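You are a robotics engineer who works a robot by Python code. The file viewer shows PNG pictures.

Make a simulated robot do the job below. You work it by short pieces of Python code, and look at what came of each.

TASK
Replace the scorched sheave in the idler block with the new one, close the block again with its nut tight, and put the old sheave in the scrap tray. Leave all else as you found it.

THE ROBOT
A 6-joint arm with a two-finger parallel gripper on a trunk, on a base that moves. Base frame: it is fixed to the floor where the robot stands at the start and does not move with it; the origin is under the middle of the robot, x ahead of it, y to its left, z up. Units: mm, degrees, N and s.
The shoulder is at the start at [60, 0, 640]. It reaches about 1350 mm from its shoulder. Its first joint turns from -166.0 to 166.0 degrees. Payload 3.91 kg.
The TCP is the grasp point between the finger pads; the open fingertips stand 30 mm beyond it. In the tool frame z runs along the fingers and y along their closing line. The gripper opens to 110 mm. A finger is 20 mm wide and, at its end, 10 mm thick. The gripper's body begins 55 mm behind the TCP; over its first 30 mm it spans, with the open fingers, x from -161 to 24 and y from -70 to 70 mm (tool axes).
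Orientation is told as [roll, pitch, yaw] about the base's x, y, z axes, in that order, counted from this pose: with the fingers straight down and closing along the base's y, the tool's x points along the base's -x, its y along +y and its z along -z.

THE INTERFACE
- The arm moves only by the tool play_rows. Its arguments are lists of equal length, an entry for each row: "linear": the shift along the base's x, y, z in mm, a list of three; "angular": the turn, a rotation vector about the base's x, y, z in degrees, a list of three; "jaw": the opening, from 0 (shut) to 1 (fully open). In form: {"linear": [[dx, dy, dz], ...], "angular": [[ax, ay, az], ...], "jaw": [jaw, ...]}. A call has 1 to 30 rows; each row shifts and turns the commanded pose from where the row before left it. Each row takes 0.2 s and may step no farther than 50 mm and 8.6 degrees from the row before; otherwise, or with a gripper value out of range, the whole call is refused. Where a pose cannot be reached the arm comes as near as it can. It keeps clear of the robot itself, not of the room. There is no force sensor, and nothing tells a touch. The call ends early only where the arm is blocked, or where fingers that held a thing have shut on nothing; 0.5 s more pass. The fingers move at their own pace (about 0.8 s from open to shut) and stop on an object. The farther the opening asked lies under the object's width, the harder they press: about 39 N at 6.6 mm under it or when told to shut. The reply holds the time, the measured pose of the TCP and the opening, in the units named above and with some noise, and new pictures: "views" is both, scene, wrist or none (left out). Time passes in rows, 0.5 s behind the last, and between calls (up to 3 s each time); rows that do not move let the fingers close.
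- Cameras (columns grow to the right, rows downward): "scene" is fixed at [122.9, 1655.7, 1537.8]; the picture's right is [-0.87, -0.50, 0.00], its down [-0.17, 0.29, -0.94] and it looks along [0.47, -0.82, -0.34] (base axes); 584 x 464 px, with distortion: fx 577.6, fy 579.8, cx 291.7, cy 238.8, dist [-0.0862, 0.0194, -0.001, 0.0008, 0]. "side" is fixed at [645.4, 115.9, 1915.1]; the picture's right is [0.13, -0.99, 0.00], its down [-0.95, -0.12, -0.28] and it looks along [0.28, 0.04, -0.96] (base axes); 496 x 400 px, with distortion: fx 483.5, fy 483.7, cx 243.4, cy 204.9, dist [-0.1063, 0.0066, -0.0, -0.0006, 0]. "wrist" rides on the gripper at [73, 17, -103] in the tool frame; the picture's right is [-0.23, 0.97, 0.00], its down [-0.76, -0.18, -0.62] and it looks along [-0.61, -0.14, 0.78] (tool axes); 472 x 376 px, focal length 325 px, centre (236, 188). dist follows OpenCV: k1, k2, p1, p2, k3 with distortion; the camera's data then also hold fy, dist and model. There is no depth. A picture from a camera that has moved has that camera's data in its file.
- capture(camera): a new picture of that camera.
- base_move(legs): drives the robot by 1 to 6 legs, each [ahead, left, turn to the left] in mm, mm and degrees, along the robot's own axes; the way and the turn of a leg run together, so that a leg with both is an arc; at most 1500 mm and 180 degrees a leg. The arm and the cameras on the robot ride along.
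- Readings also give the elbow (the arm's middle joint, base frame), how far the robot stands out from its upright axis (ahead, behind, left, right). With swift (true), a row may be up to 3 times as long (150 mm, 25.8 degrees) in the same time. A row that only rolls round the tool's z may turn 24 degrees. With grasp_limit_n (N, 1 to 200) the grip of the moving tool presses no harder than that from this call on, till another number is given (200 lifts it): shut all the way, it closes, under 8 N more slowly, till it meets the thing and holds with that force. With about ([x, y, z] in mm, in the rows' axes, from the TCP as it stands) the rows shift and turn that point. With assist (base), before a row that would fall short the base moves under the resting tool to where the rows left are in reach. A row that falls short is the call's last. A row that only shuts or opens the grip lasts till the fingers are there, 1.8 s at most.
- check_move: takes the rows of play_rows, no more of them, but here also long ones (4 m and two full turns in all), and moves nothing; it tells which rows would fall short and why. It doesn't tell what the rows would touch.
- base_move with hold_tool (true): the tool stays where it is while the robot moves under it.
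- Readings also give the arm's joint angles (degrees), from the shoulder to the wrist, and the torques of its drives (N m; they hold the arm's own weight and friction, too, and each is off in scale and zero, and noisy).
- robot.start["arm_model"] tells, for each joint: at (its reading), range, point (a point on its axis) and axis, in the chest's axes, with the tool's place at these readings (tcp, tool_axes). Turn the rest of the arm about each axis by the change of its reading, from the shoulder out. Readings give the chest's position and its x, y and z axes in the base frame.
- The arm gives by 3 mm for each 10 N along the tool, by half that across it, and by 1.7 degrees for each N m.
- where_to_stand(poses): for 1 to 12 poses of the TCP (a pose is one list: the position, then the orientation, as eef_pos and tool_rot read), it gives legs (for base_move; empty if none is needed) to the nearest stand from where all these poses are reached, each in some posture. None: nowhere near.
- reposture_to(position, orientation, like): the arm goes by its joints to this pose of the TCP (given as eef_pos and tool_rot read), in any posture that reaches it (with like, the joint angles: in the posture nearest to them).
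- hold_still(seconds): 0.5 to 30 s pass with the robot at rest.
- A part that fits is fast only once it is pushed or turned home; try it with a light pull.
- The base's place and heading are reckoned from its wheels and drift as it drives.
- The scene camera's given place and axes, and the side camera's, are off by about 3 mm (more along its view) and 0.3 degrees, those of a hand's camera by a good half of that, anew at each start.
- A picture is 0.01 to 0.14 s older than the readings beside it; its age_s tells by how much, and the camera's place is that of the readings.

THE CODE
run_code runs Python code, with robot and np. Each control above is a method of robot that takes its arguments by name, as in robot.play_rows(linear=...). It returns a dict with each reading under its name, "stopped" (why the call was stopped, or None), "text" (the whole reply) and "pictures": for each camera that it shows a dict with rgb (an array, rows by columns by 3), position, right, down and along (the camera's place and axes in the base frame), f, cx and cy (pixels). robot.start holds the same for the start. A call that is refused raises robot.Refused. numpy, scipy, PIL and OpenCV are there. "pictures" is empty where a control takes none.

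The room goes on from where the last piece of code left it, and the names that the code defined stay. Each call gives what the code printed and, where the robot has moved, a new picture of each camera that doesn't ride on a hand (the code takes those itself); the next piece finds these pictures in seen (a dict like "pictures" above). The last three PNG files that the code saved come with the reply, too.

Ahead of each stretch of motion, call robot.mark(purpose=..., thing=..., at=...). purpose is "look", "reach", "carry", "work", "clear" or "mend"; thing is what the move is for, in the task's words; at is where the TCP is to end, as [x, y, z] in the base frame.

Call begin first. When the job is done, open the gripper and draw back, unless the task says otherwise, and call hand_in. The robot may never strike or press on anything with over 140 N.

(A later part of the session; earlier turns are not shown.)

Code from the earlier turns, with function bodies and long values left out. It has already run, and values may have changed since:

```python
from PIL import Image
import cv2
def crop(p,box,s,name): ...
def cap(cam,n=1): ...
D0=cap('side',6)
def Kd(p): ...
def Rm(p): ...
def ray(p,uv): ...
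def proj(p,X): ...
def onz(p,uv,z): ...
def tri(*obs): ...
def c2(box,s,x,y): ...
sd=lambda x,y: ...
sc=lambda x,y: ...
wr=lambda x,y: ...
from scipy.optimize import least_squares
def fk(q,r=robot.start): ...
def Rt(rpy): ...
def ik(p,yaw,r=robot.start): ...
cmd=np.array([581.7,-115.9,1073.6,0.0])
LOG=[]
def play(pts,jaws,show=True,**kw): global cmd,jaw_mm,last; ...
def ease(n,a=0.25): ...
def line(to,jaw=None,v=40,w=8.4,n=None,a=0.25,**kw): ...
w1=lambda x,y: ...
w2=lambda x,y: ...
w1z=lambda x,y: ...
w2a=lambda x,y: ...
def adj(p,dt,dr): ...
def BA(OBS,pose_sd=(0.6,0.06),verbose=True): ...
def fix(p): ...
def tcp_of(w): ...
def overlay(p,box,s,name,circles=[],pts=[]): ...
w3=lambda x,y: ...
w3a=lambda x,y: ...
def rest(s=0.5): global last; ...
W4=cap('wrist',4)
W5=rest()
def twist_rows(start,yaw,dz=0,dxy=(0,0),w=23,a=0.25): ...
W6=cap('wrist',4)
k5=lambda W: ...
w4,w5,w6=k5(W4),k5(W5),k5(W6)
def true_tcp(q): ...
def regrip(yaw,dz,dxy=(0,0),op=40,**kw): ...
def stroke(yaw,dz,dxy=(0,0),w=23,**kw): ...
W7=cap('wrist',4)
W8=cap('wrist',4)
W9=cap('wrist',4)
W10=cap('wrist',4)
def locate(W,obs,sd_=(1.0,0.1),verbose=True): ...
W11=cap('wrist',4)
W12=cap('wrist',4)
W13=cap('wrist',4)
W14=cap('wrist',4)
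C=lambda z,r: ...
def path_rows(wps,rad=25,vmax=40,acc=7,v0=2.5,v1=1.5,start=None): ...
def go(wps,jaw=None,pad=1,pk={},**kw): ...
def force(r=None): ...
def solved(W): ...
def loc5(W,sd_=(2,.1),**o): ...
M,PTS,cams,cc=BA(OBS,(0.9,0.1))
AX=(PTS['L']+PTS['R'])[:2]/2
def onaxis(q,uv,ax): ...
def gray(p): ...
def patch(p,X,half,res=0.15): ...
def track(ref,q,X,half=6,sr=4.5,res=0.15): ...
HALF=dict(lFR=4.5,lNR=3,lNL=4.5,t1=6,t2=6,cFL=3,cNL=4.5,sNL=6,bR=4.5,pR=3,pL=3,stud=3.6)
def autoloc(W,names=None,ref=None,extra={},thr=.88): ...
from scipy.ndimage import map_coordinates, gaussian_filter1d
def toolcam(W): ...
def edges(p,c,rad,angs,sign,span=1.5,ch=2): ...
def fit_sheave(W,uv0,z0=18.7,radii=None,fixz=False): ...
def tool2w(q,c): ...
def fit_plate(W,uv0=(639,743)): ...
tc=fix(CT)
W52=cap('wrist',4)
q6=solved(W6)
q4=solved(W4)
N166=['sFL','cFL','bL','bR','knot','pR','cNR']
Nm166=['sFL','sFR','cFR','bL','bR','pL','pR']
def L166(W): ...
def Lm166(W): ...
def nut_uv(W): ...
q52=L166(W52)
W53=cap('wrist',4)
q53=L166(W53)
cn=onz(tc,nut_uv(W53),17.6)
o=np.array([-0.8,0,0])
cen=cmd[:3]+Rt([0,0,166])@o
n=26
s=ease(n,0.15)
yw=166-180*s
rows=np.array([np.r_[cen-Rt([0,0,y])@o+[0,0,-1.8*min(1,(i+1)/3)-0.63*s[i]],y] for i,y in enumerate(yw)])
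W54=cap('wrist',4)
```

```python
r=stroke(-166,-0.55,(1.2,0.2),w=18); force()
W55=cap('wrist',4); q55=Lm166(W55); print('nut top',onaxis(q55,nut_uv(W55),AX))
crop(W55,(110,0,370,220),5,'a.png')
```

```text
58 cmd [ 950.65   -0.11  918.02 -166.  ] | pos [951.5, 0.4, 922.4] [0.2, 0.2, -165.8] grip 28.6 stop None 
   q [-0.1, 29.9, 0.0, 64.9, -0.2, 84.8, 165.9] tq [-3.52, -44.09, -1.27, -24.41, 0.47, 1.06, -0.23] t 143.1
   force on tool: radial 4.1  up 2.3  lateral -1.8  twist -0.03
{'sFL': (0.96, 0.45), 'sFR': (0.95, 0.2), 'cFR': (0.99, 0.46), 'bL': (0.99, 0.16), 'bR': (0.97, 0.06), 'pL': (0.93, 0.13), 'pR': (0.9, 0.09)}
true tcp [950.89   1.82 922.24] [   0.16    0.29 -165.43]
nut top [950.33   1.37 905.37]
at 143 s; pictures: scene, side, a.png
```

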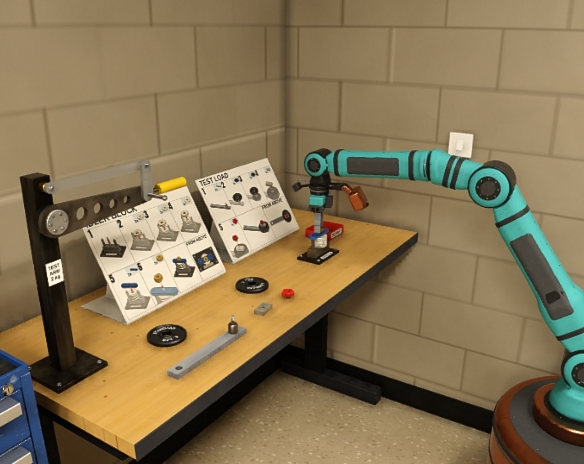

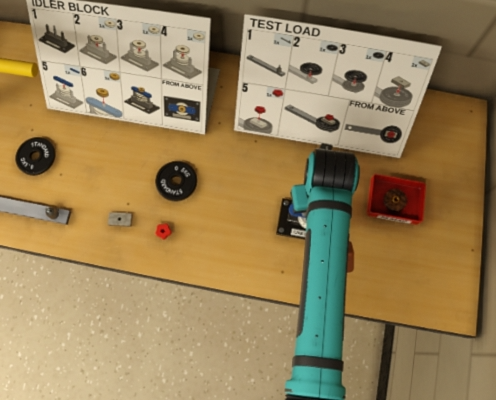

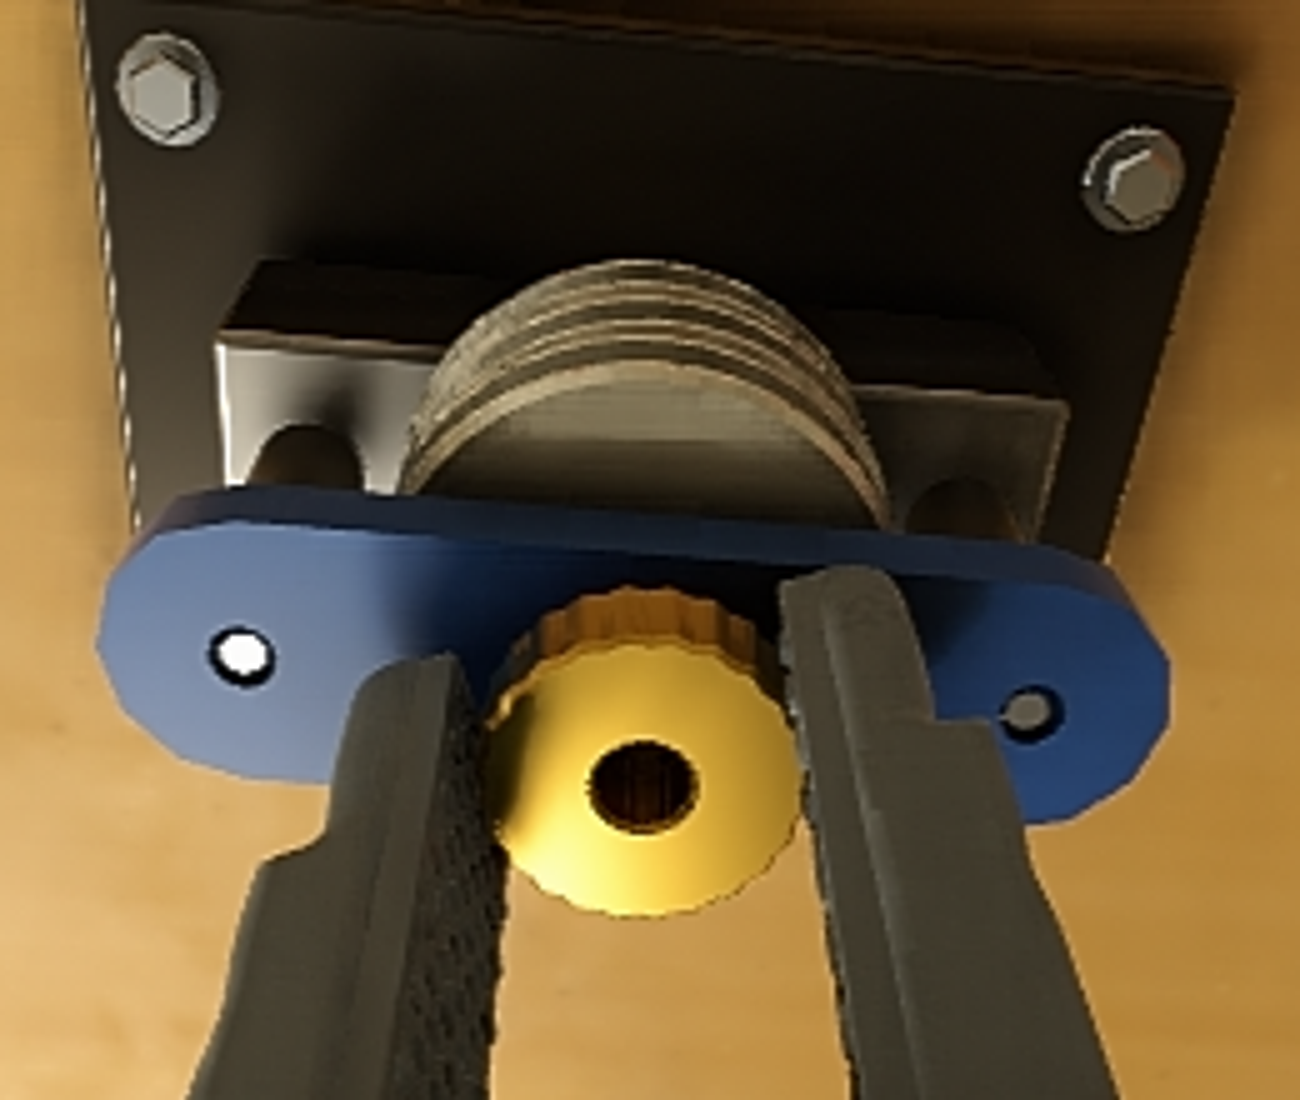

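```python
def meas(Lf):
    W=cap('wrist',4); q=Lf(W); z=onaxis(q,nut_uv(W),AX); print('   NUT top',z); return W,z[2]
r=regrip(166,3.6,(-0.35,-0.1)); force(); W56,z=meas(L166)
r=stroke(-166,-1.4); force(); W57,z=meas(Lm166)
if 903.8<z<904.6 and not r['stopped']:
    r=regrip(166,0.25); force(); W58,z=meas(L166)
    r=stroke(-166,-1.4); force(); W59,z=meas(Lm166)
    crop(W59,(110,0,370,220),5,'a.png')
```

```text
59 cmd [950.3   -0.21 921.62 166.  ] | pos [950.3, 0.2, 921.9] [-0.2, -0.1, 166.1] grip 28.5 stop None 
   q [0.0, 29.9, 0.0, 64.6, 0.1, 85.2, -166.1] tq [-3.94, -44.45, -1.38, -27.11, 0.63, -0.49, -0.19] t 148.4
   force on tool: radial -2.6  up 0.2  lateral -2.5  twist 0.01
{'sFL': (0.96, 0.01), 'cFL': (0.99, 0.01), 'bL': (0.98, 0.02), 'bR': (0.96, 0.02), 'knot': (1.0, 0.16), 'pR': (0.9, 0.06), 'cNR': (0.99, 0.03)}
true tcp [950.46   1.6  923.27] [ -0.04  -0.04 166.05]
   NUT top [950.35   1.42 905.22]
60 cmd [ 950.3    -0.21  920.22 -166.  ] | pos [950.2, -0.2, 922.0] [0.1, 0.1, -166.3] grip 28.5 stop None 
   q [0.0, 29.7, 0.0, 65.1, 0.0, 84.6, 166.2] tq [-1.44, -47.43, -1.14, -26.08, -0.1, 2.27, -0.23] t 153.0
   force on tool: radial 8.8  up -1.7  lateral 0.7  twist -0.03
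{'sFL': (0.96, 0.04), 'sFR': (0.94, 0.2), 'cFR': (0.98, 0.08), 'bL': (0.98, 0.02), 'bR': (0.92, 0.05), 'pL': (0.89, 0.01), 'pR': (0.94, 0.03)}
true tcp [950.17   1.64 922.11] [   0.06    0.27 -166.27]
   NUT top [950.33   1.42 904.1 ]
61 cmd [950.3   -0.21 920.47 166.  ] | pos [950.2, -0.4, 922.1] [-0.1, -0.2, 166.1] grip 28.5 stop None 
   q [0.0, 29.9, 0.0, 64.7, 0.1, 85.2, -166.1] tq [-3.96, -46.79, -1.13, -27.57, 0.5, 0.09, -0.1] t 158.5
   force on tool: radial -0.0  up -1.7  lateral -2.0  twist 0.10
{'sFL': (0.97, 0.03), 'cFL': (0.99, 0.03), 'bL': (0.98, 0.02), 'bR': (0.96, 0.09), 'knot': (1.0, 0.2), 'pR': (0.92, 0.1), 'cNR': (0.99, 0.19)}
true tcp [950.3    1.66 922.18] [ -0.02  -0.15 165.97]
   NUT top [950.37   1.45 904.02]
62 cmd [ 950.3    -0.21  919.07 -166.  ] | pos [949.4, 0.5, 919.7] [0.1, 0.2, -166.1] grip 28.5 stop None 
   q [0.0, 29.7, 0.0, 65.2, 0.0, 84.5, 166.0] tq [-2.07, -46.36, -1.3, -24.54, 0.15, 2.13, -0.14] t 162.9
   force on tool: radial 8.6  up 0.4  lateral -0.4  twist 0.06
{'sFL': (0.97, 0.25), 'sFR': (0.95, 0.25), 'cFR': (0.99, 0.26), 'bL': (0.99, 0.02), 'bR': (0.94, 0.28), 'pL': (0.92, 0.02), 'pR': (0.93, 0.03)}
true tcp [950.01   1.55 921.24] [   0.06    0.39 -165.92]
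   NUT top [950.33   1.4  903.03]
at 163 s; pictures: scene, side, a.png
```

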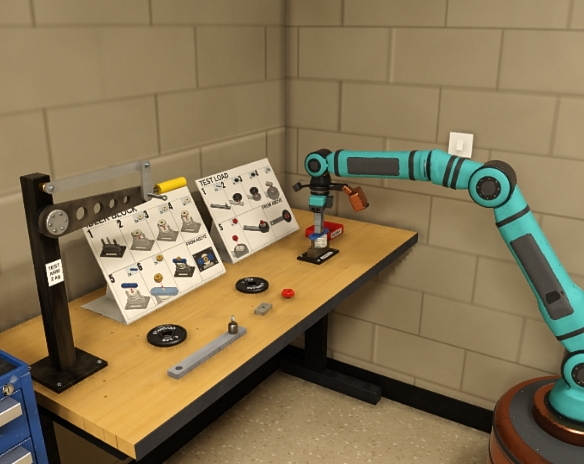

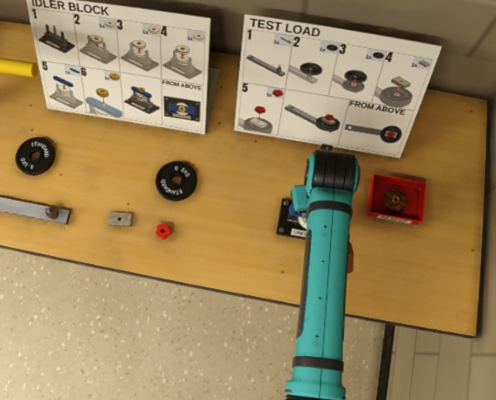

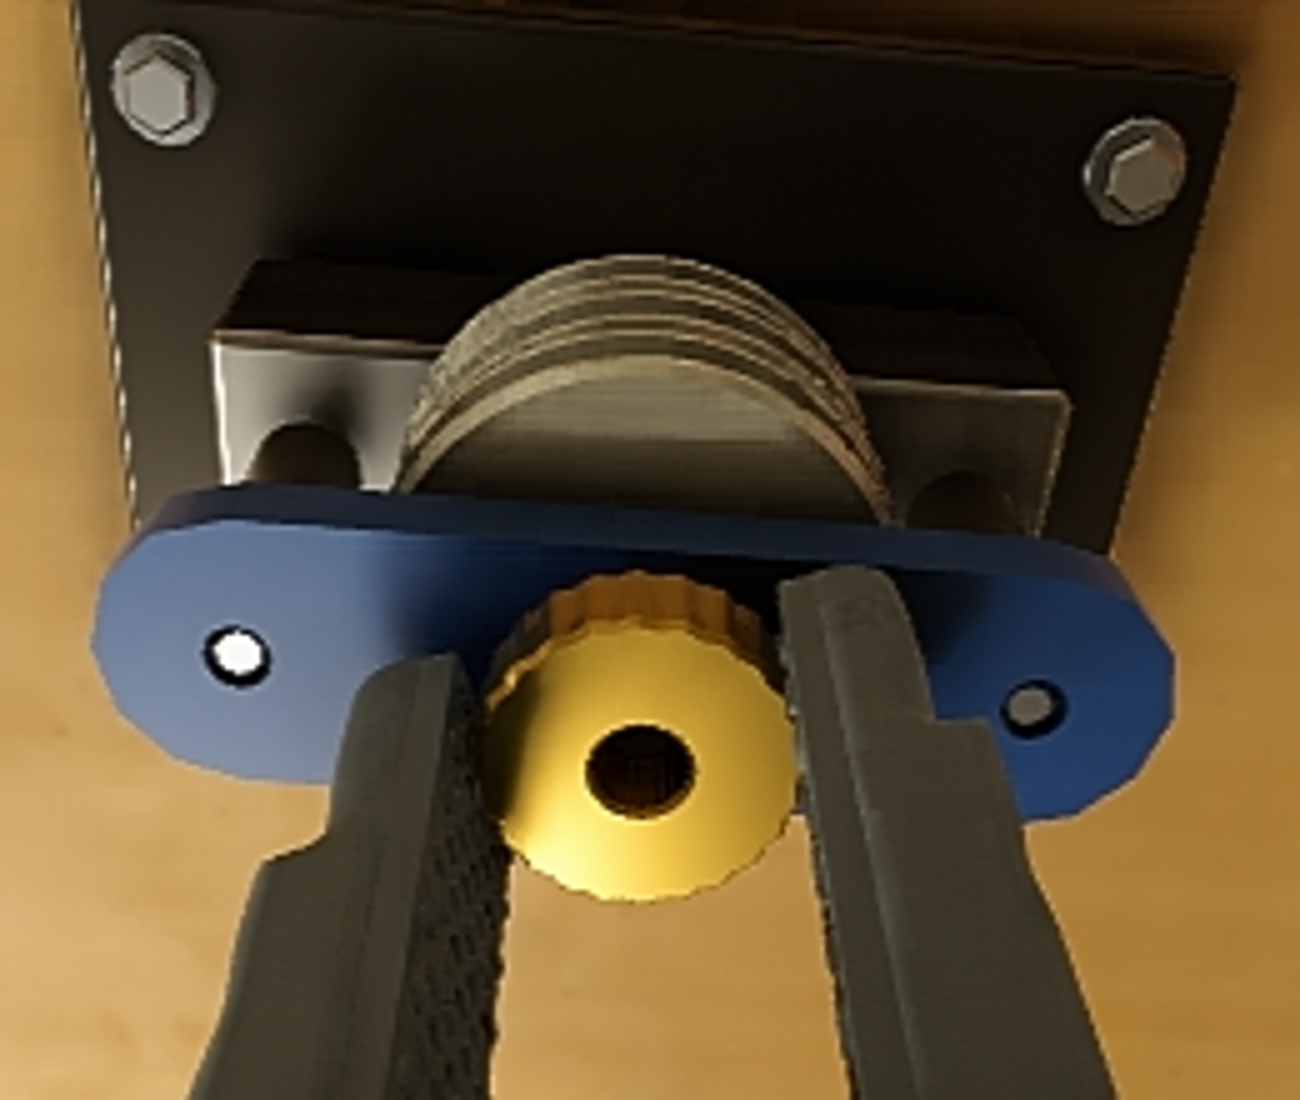

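```python
r=regrip(166,0.1,(0.3,0)); force(); W60,z=meas(L166)
r=stroke(-166,-1.3,(0.4,0)); force(); W61,z=meas(Lm166)
crop(W61,(110,0,370,220),5,'a.png')
if abs(r['joint torques'][6]+.2)<.25 and not r['stopped']:
    r=regrip(166,0.1,(-0.4,0)); force(); W62,z=meas(L166)
    crop(W62,(110,0,370,220),5,'b.png')
```

```text
63 cmd [950.6   -0.21 919.17 166.  ] | pos [949.2, 0.3, 919.2] [-0.2, -0.1, 166.0] grip 28.7 stop None 
   q [0.1, 29.8, 0.0, 65.1, 0.2, 84.7, -166.0] tq [-1.32, -45.47, -1.11, -25.99, -0.21, 0.84, -0.18] t 168.2
   force on tool: radial 3.0  up 0.1  lateral 1.1  twist 0.02
{'sFL': (0.95, 0.02), 'cFL': (0.99, 0.01), 'bL': (0.98, 0.03), 'bR': (0.96, 0.02), 'knot': (1.0, 0.2), 'pR': (0.93, 0.09), 'cNR': (0.99, 0.05)}
true tcp [949.89   1.65 920.45] [ -0.11   0.04 165.91]
   NUT top [950.32   1.35 902.84]
64 cmd [ 951.     -0.21  917.87 -166.  ] | pos [949.6, -0.1, 918.8] [0.0, -0.2, -165.8] grip 28.7 stop None 
   q [0.0, 29.9, 0.0, 65.0, -0.1, 85.0, 165.8] tq [-1.87, -46.64, -1.6, -27.8, 0.02, -0.1, -0.27] t 172.6
   force on tool: radial -0.9  up -1.8  lateral 0.1  twist -0.07
{'sFL': (0.98, 0.1), 'sFR': (0.94, 0.02), 'cFR': (0.98, 0.31), 'bL': (0.98, 0.1), 'bR': (0.95, 0.29), 'pL': (0.89, 0.25), 'pR': (0.94, 0.08)}
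true tcp [950.05   1.51 919.6 ] [  -0.     -0.19 -165.79]
   NUT top [950.33   1.39 901.7 ]
65 cmd [950.6   -0.21 917.97 166.  ] | pos [949.6, -0.3, 918.5] [-0.1, -0.2, 166.1] grip 28.5 stop None 
   q [0.0, 29.8, 0.0, 65.2, 0.2, 84.7, -166.1] tq [-2.83, -46.97, -1.01, -26.77, 0.35, 0.48, -0.19] t 177.9
   force on tool: radial 1.8  up -1.2  lateral -1.3  twist 0.01
{'sFL': (0.97, 0.01), 'cFL': (1.0, 0.0), 'bL': (0.98, 0.03), 'bR': (0.97, 0.07), 'knot': (1.0, 0.13), 'pR': (0.93, 0.11), 'cNR': (0.99, 0.19)}
true tcp [950.09   1.57 919.05] [ -0.14  -0.08 166.02]
   NUT top [950.32   1.34 901.58]
at 178 s; pictures: scene, side, a.png, b.png
```

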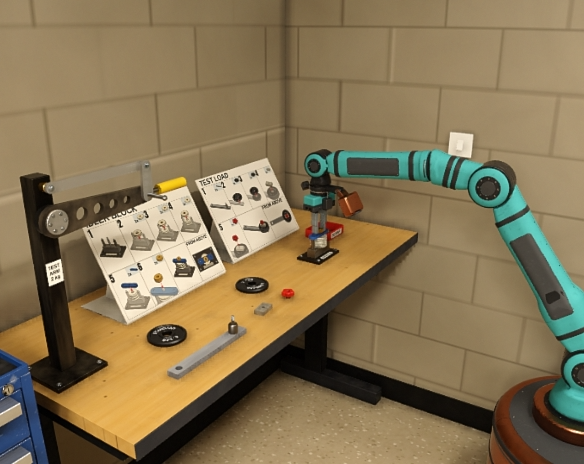

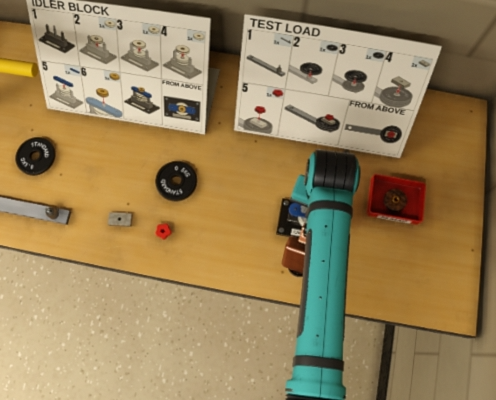

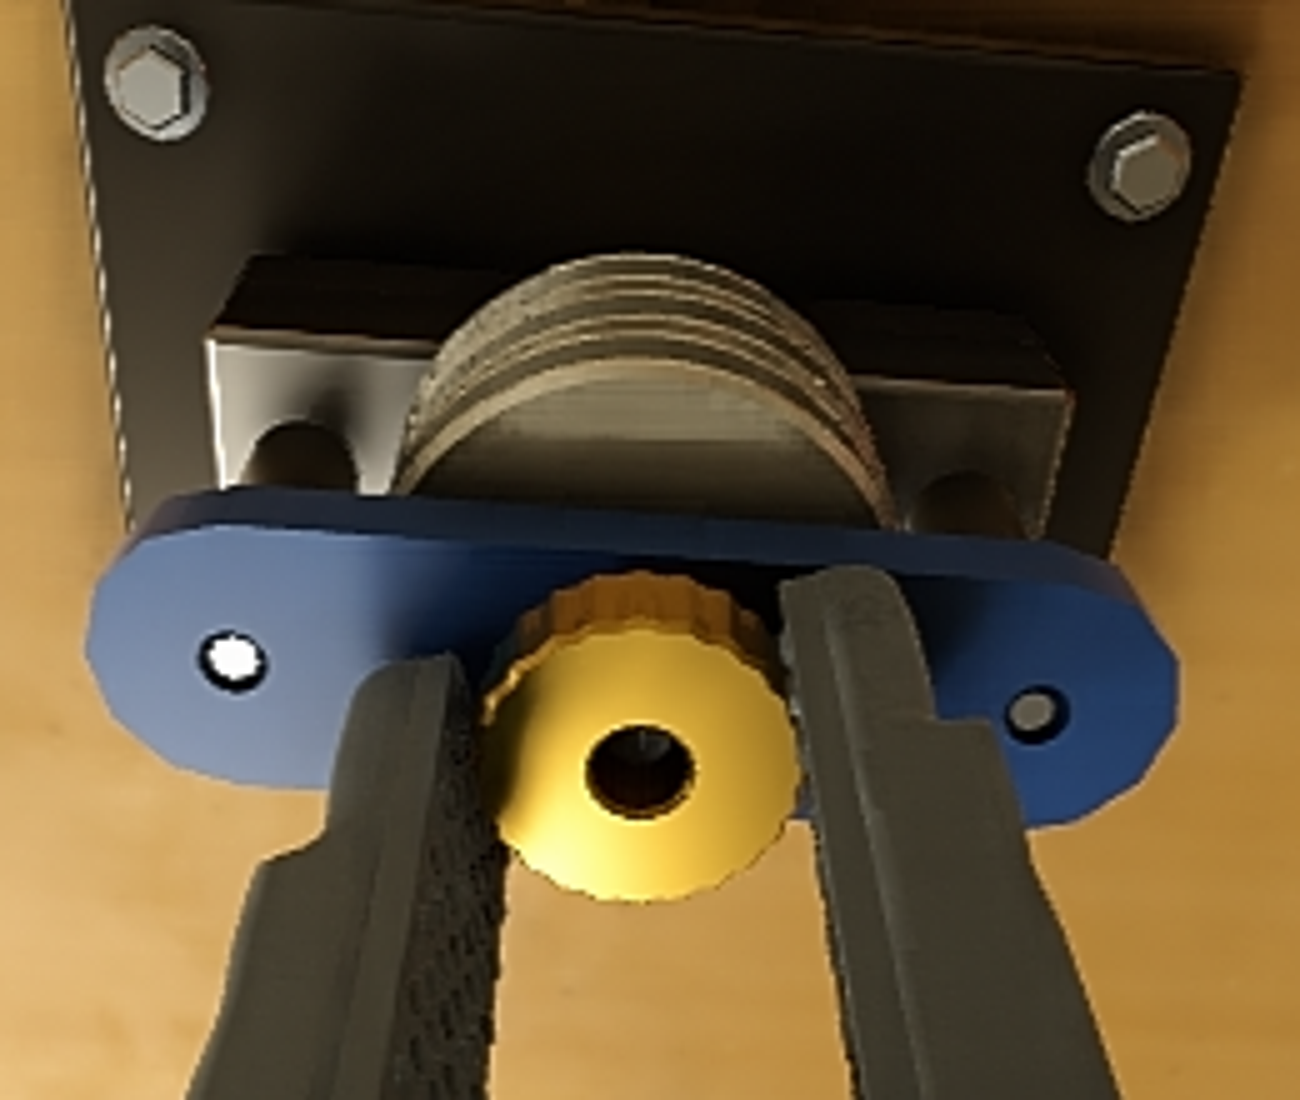

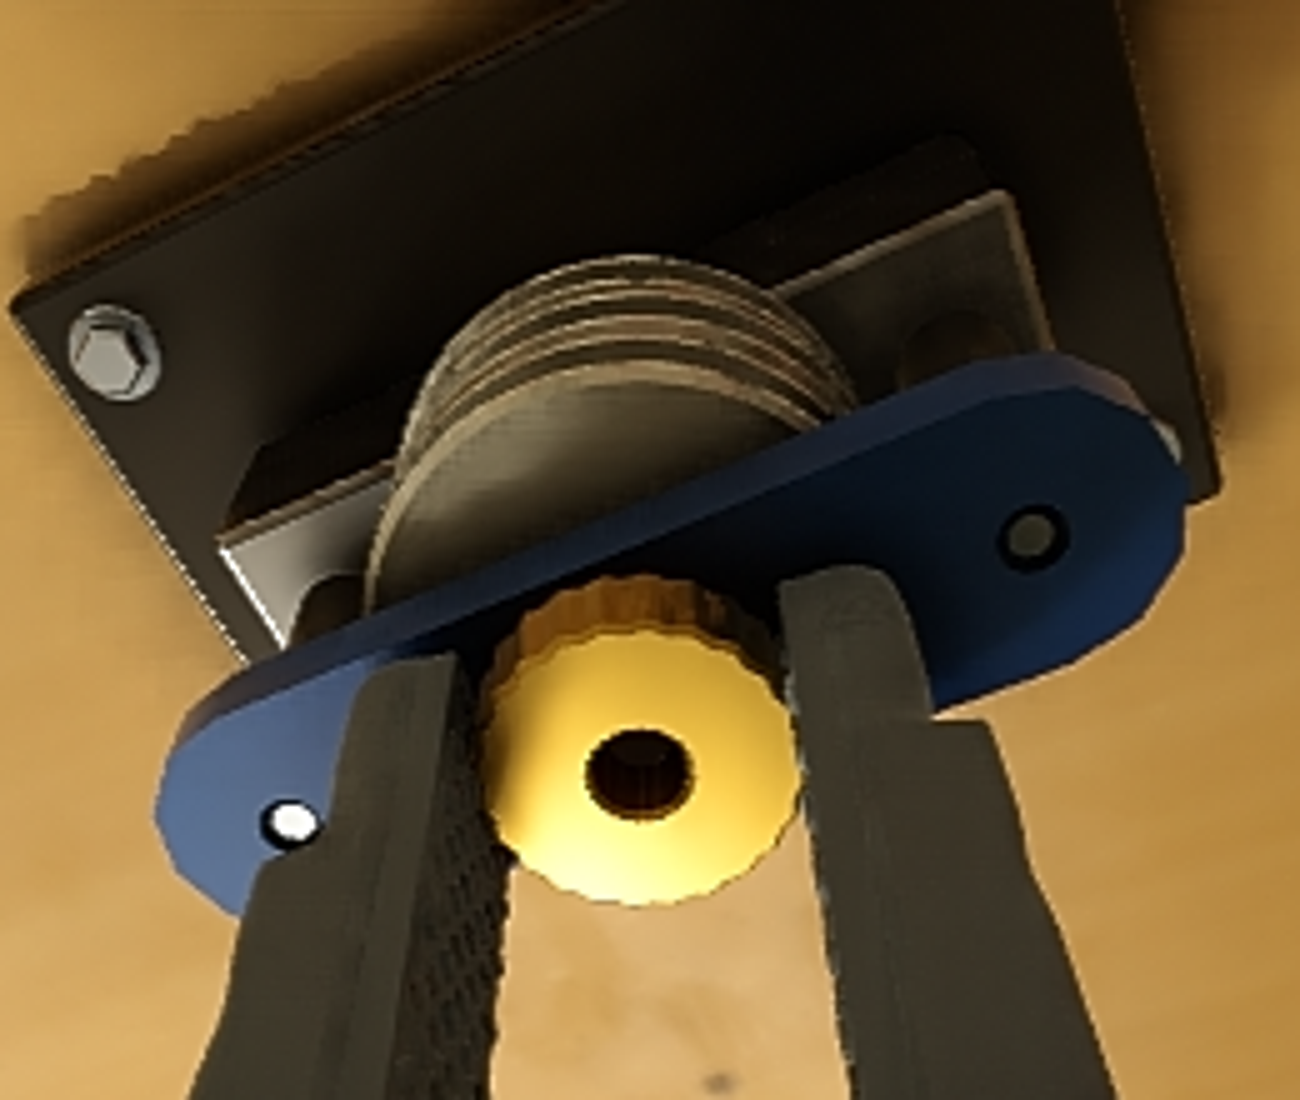

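```python
r=stroke(80,-0.3,(0.2,0),w=16); force()
for i in range(7):
    if abs(r['joint torques'][6]+.2)>.25 or r['stopped']: break
    r=play([cmd+[0,0,-.03,-8],cmd+[0,0,-.06,-16]],[0,0]); force()
W63=cap('wrist',4)
crop(W63,(110,0,370,240),5,'a.png')
```

```text
66 cmd [950.8   -0.21 917.67  80.  ] | pos [949.4, 0.5, 918.1] [-0.1, 0.0, 80.0] grip 28.5 stop None 
   q [0.0, 29.8, 0.0, 65.3, 0.1, 84.5, -79.9] tq [-4.36, -46.05, -1.14, -28.73, 0.6, -1.46, -0.31] t 179.9
   force on tool: radial -6.4  up -1.8  lateral -2.4  twist -0.11
67 cmd [950.8   -0.21 917.61  64.  ] | pos [949.3, 0.5, 918.1] [0.0, -0.1, 64.0] grip 28.5 stop None 
   q [0.0, 29.8, 0.0, 65.4, 0.0, 84.4, -64.0] tq [-2.86, -45.61, -0.96, -29.72, 0.41, -1.7, -0.14] t 180.8
   force on tool: radial -7.7  up -2.4  lateral -1.6  twist 0.06
68 cmd [950.8   -0.21 917.55  48.  ] | pos [949.3, 0.6, 918.1] [-0.1, 0.2, 48.0] grip 28.5 stop None 
   q [0.0, 29.8, 0.0, 65.3, -0.1, 84.6, -48.0] tq [-2.28, -45.66, -1.21, -29.74, 0.34, -1.56, -0.07] t 181.6
   force on tool: radial -7.2  up -2.6  lateral -1.3  twist 0.13
69 cmd [950.8   -0.21 917.49  32.  ] | pos [949.7, 0.9, 918.1] [0.3, 0.2, 32.5] grip 28.5 stop None 
   q [0.0, 29.9, 0.0, 65.1, 0.1, 84.8, -32.6] tq [-1.87, -47.53, -1.31, -30.81, 0.36, -1.34, -0.02] t 182.5
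   force on tool: radial -6.4  up -4.7  lateral -1.3  twist 0.18
70 cmd [950.8   -0.21 917.43  16.  ] | pos [951.8, 1.5, 918.7] [0.0, 0.2, 16.9] grip 28.6 stop None 
   q [-0.1, 30.0, 0.0, 65.0, -0.1, 84.9, -16.7] tq [-2.07, -49.9, -1.17, -29.8, 0.61, 0.33, 0.34] t 183.6
   force on tool: radial 0.7  up -5.6  lateral -2.4  twist 0.54
at 184 s; pictures: scene, side, a.png
```

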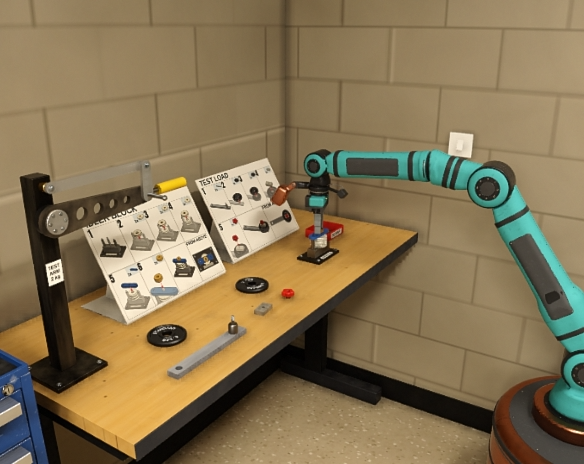

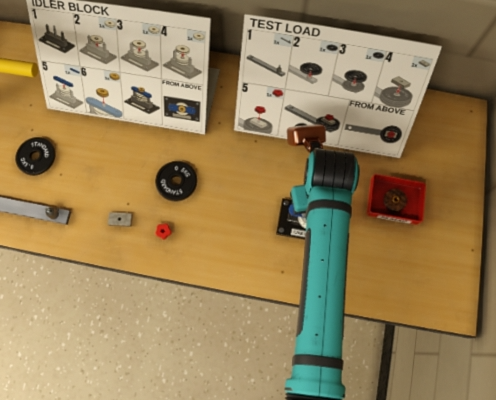

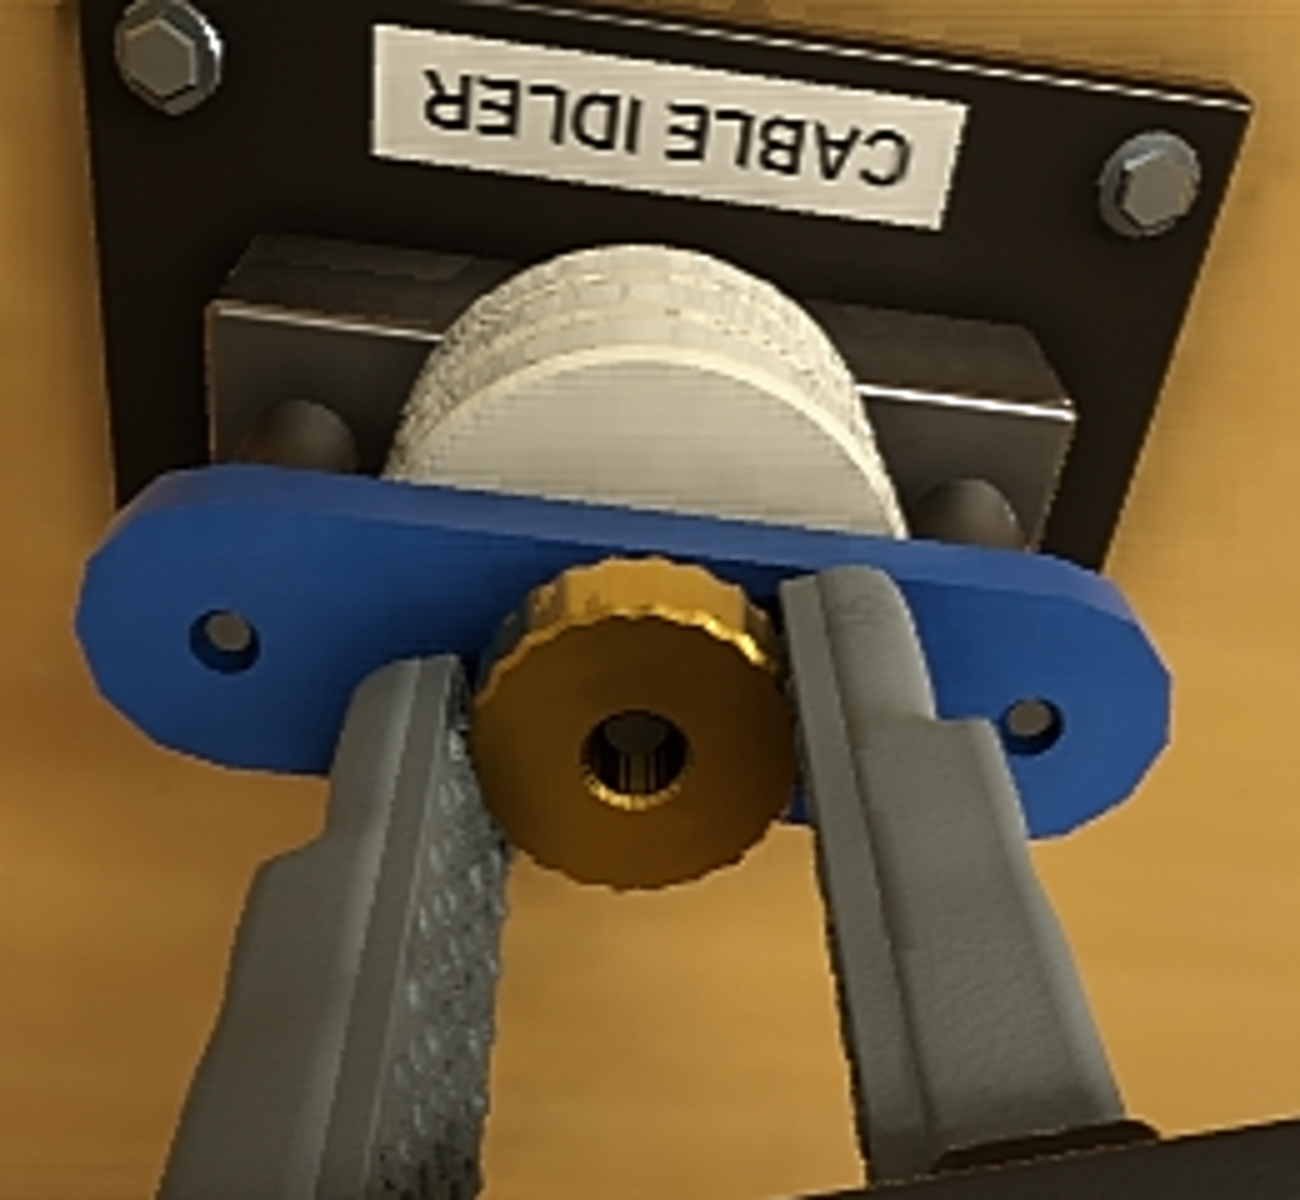

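```python
def unwrap(W):
    p=toolcam(W); c=onz(p,nut_uv(W),17.6)
    a=np.radians(np.arange(115,245,.1)); rr=np.arange(12.5,17,.04)
    A,Rr=np.meshgrid(a,rr); uv=proj(p,np.c_[(c[0]+Rr*np.cos(A)).ravel(),(c[1]+Rr*np.sin(A)).ravel(),np.full(A.size,17.6)]).astype(np.float32)
    return cv2.remap(W['rgb'],uv[:,0].reshape(A.shape),uv[:,1].reshape(A.shape),cv2.INTER_CUBIC),c
ims=[]
for i in range(65,len(LOG)):
    im,c=unwrap(LOG[i]['w']); ims.append(im); print(i,c)
Image.fromarray(np.vstack(ims)).save('a.png')
Image.fromarray(np.vstack([np.hstack([cv2.resize(LOG[i]['w']['rgb'][105:190,195:280],None,fx=5,fy=5,interpolation=cv2.INTER_CUBIC) for i in rw]) for rw in [(65,66,67),(68,69,70)]])).save('b.png')
q5=solved(W5); HALF.update(sNR=6); N14=['sNR','sNL','lNR','lFR','lNL','t1','pL','pR']
def L14(W): return autoloc(W,N14,q5,thr=.8)
q=L14(W5); print(onaxis(q,w5(638,761)[1],AX)); q=L14(W63); print(onaxis(q,k5(W63)(635,758)[1],AX))
```

```text
65 [ 0.21  0.18 17.6 ]
66 [ 0.72  0.5  17.6 ]
67 [ 0.78  0.36 17.6 ]
68 [ 0.86  0.32 17.6 ]
69 [ 1.34  0.29 17.6 ]
70 [ 2.61  0.32 17.6 ]
{'sNR': (1.0, 0.0), 'sNL': (0.99, 0.0), 'lNR': (1.0, 0.0), 'lFR': (1.0, 0.0), 'lNL': (0.99, 0.0), 't1': (1.0, 0.0), 'pL': (1.0, 0.0), 'pR': (1.0, 0.0)}
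true tcp [951.57   1.36 919.78] [ 0.02 -0.15 13.62]
[950.33   1.3  901.28]
{'sNR': (0.95, 0.01), 'sNL': (0.9, 0.28), 'lNR': (1.0, 0.26), 'lFR': (0.99, 0.25), 'lNL': (0.98, 0.03), 't1': (0.94, 0.01), 'pL': (0.89, 0.3), 'pR': (0.9, 0.12)}
true tcp [952.23   1.61 918.58] [-0.07  0.22 16.65]
[950.35   1.11 900.47]
at 184 s; pictures: a.png, b.png
```

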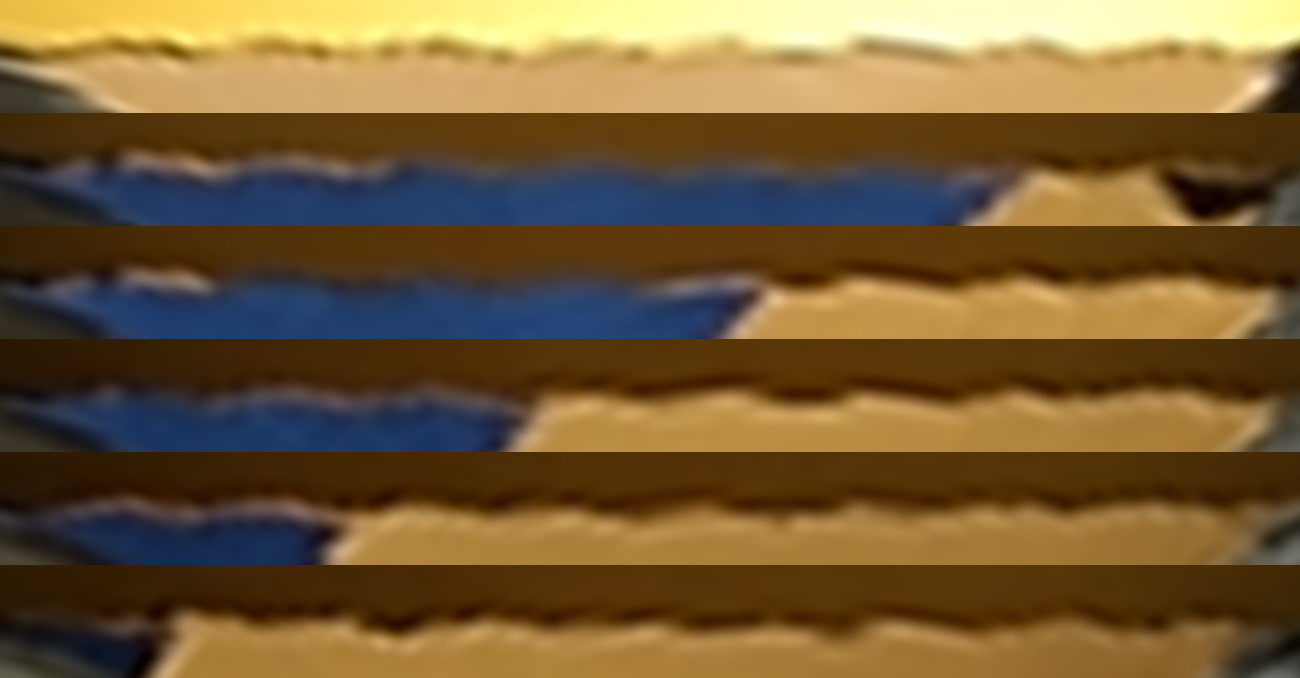

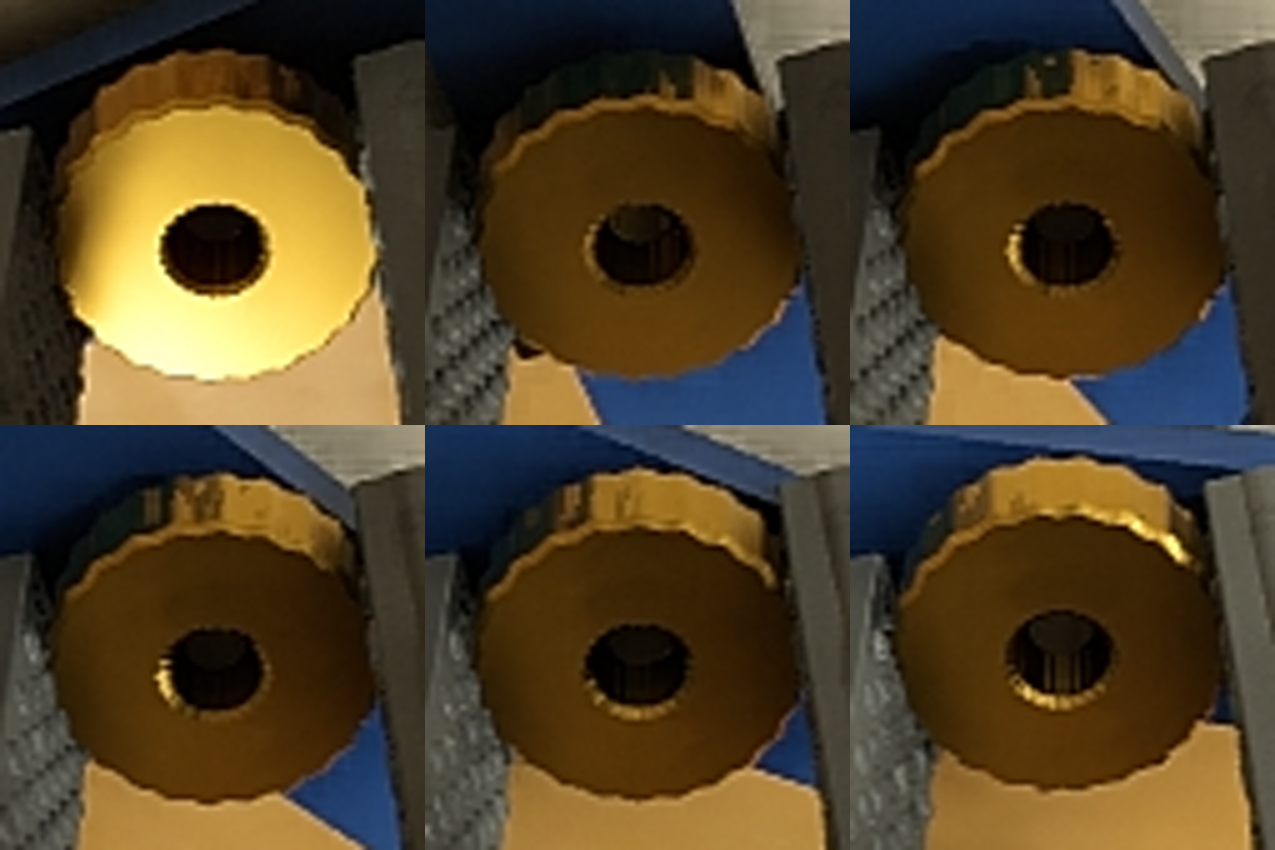

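```python
s=ease(5,.25); r=play(cmd+np.outer(s,[0.2,0,-0.7,-22]),[0]*5); force()
W64=rest(); force()
q64=L14(W64); q63=L14(W63); print(onaxis(q64,nut_uv(W64),AX),onaxis(q63,nut_uv(W63),AX))
def unwrap_w(q,W):
    c=onaxis(q,nut_uv(W),AX); a=np.radians(np.arange(-60,70,.1)); rr=np.arange(12.5,17,.03)
    A,Rr=np.meshgrid(a,rr); uv=proj(q,np.c_[(c[0]+Rr*np.cos(A)).ravel(),(c[1]+Rr*np.sin(A)).ravel(),np.full(A.size,c[2])]).astype(np.float32)
    im=cv2.remap(W['rgb'],uv[:,0].reshape(A.shape),uv[:,1].reshape(A.shape),cv2.INTER_CUBIC)
    v=im[:,:,0].astype(float).mean(0); v=v-gaussian_filter1d(v,80); m=slice(350,950)
    z=np.sum(v[m]*np.exp(1j*24*a[m])); print('knurl phase in the room (deg mod 15)',np.degrees(np.angle(z))/24,abs(z)/300)
    return im
Image.fromarray(np.vstack([unwrap_w(q63,W63),unwrap_w(q64,W64)])).save('a.png')
crop(W64,(110,0,370,240),5,'b.png')
```

```text
71 cmd [951.    -0.21 916.73  -6.  ] | pos [950.7, 0.6, 918.7] [0.2, 0.0, -5.3] grip 28.2 stop None 
   q [0.0, 29.9, 0.0, 65.1, 0.2, 84.6, 5.2] tq [-2.44, -45.85, -1.94, -26.39, 0.29, -0.13, 0.22] t 185.0
   force on tool: radial -0.7  up 0.1  lateral -1.0  twist 0.42
72 rest [950.7, 0.7, 918.7] [0.2, 0.0, -5.5] 28.2 camtcp [952.01   0.5  918.83] [ 0.28 -0.01 -5.49] tq [-2.59, -44.75, -1.4, -26.85, -0.41, 0.09, 0.28]
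   force on tool: radial -0.2  up -0.0  lateral 2.0  twist 0.48
{'sNR': (0.9, 0.04), 'lNR': (0.99, 0.02), 'lFR': (0.99, 0.25), 't1': (0.94, 0.01), 'pL': (0.88, 0.14), 'pR': (0.82, 0.24)}
true tcp [951.48   1.   919.33] [ 0.21 -0.01 -5.49]
{'sNR': (0.95, 0.01), 'sNL': (0.9, 0.28), 'lNR': (1.0, 0.26), 'lFR': (0.99, 0.25), 'lNL': (0.98, 0.03), 't1': (0.94, 0.01), 'pL': (0.89, 0.3), 'pR': (0.9, 0.12)}
true tcp [952.23   1.61 918.58] [-0.07  0.22 16.65]
[950.33   1.38 899.71] [950.34   1.18 899.75]
knurl phase in the room (deg mod 15) 4.618667717668463 3.12948673195919
knurl phase in the room (deg mod 15) 2.7152039364351452 3.3508758293931398
at 185 s; pictures: scene, side, a.png, b.png
```

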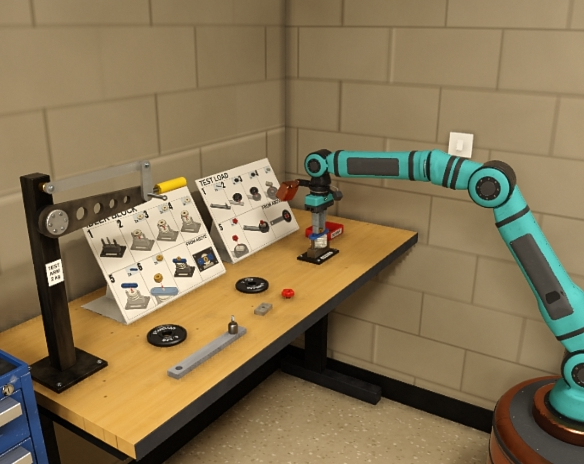

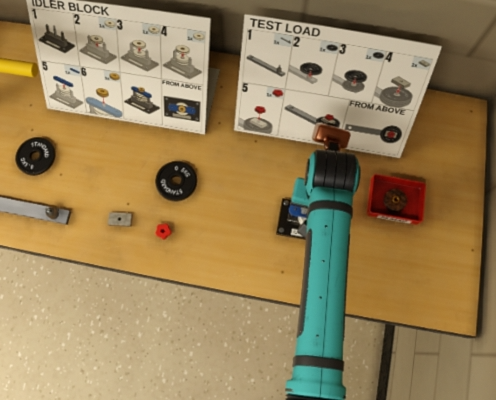

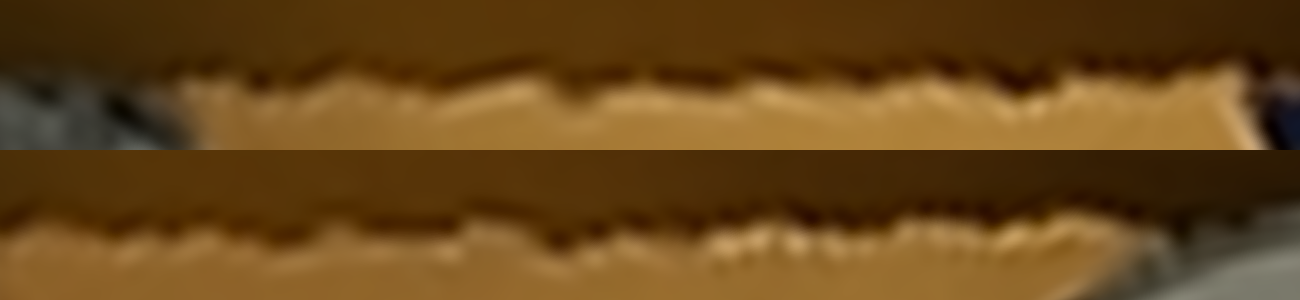

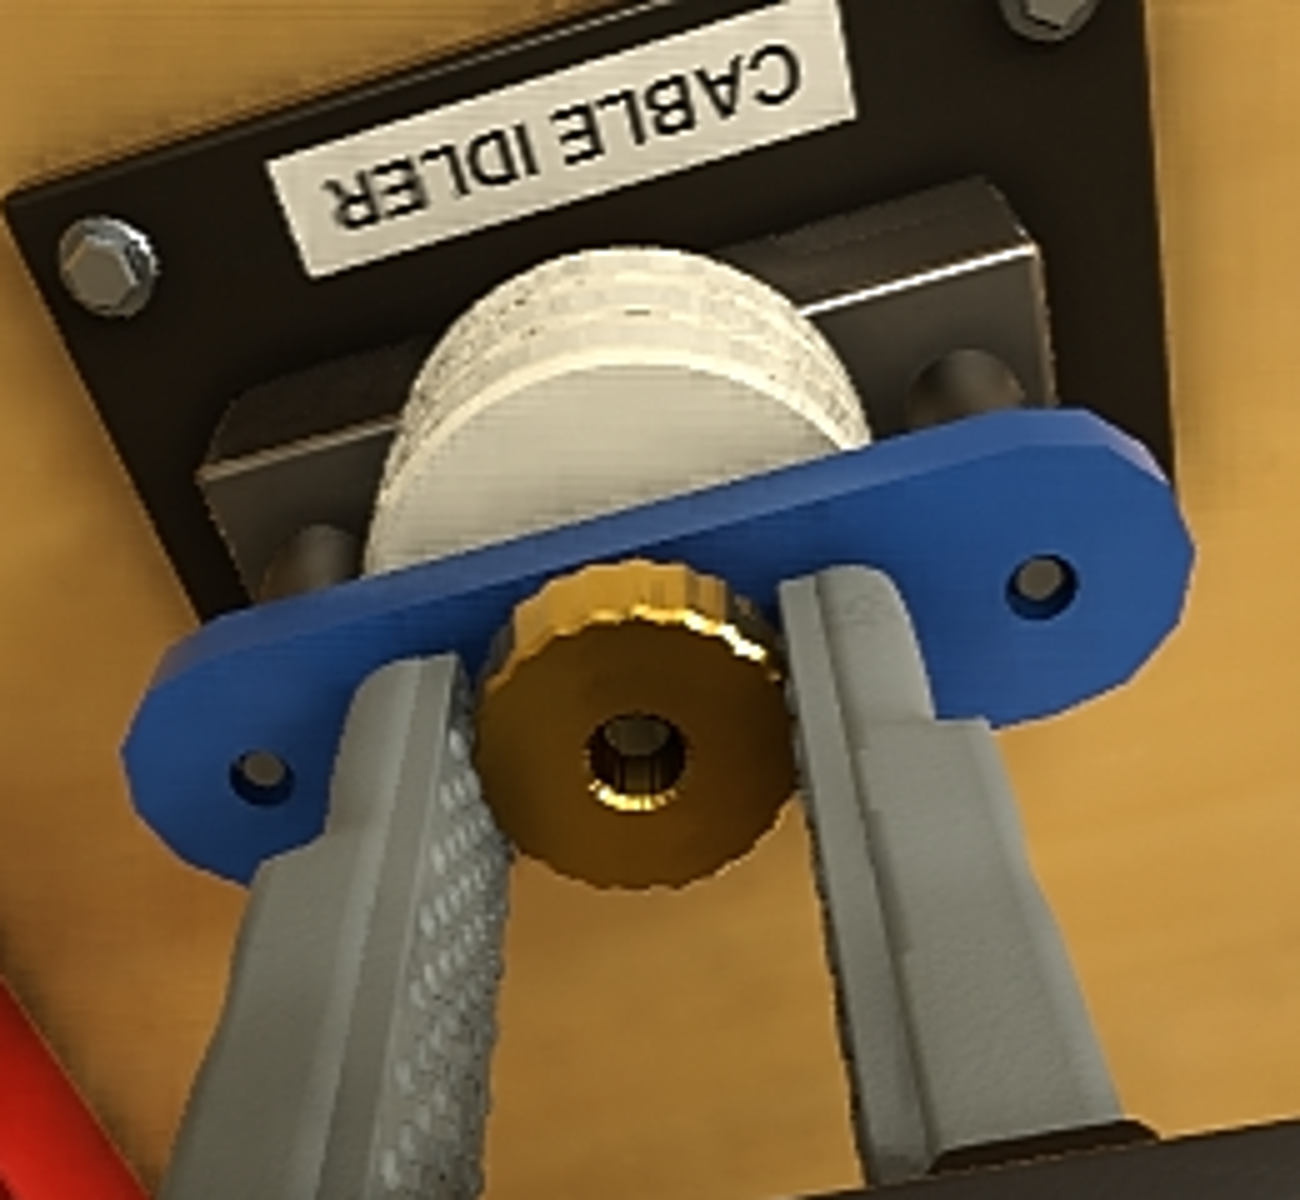

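```python
robot.mark(purpose='clear',thing='nut of the idler block',at=[720,-40,1040])
r=play([cmd],[55]); force()
W65=cap('wrist',4)
r=go([[*cmd[:2],1000,-6],[720,-40,1040,-6]],rad=[(50,80)],jaw=110,acc=6)
S=cap('scene',6); D=cap('side',6)
crop(W65,(110,0,370,220),5,'a.png'); crop(S,(285,210,385,275),12,'b.png')
Image.fromarray(np.vstack([cv2.resize(p['rgb'][120:300],None,fx=2.8,fy=2.8,interpolation=cv2.INTER_CUBIC) for p in (D0,D)])).save('c.png')
```

```text
73 cmd [951.    -0.21 916.73  -6.  ] | pos [952.2, 0.7, 918.0] [0.1, -0.1, -5.9] grip 55.5 stop None 
   q [0.0, 30.0, 0.0, 65.0, 0.2, 84.7, 5.9] tq [-1.95, -46.49, -1.29, -27.22, 0.13, -0.13, -0.11] t 186.0
   force on tool: radial -0.8  up -1.1  lateral -0.3  twist 0.09
74 cmd [ 720.  -40. 1040.   -6.] | pos [718.0, -40.6, 1040.0] [0.1, 0.0, -6.0] grip 109.9 stop None 
   q [3.6, 5.9, 0.0, 86.4, 0.2, 87.6, 2.4] tq [-2.06, -26.33, -1.03, -26.83, 0.05, -0.12, -0.22] t 189.3
at 189 s; pictures: scene, side, a.png, b.png, c.png
```

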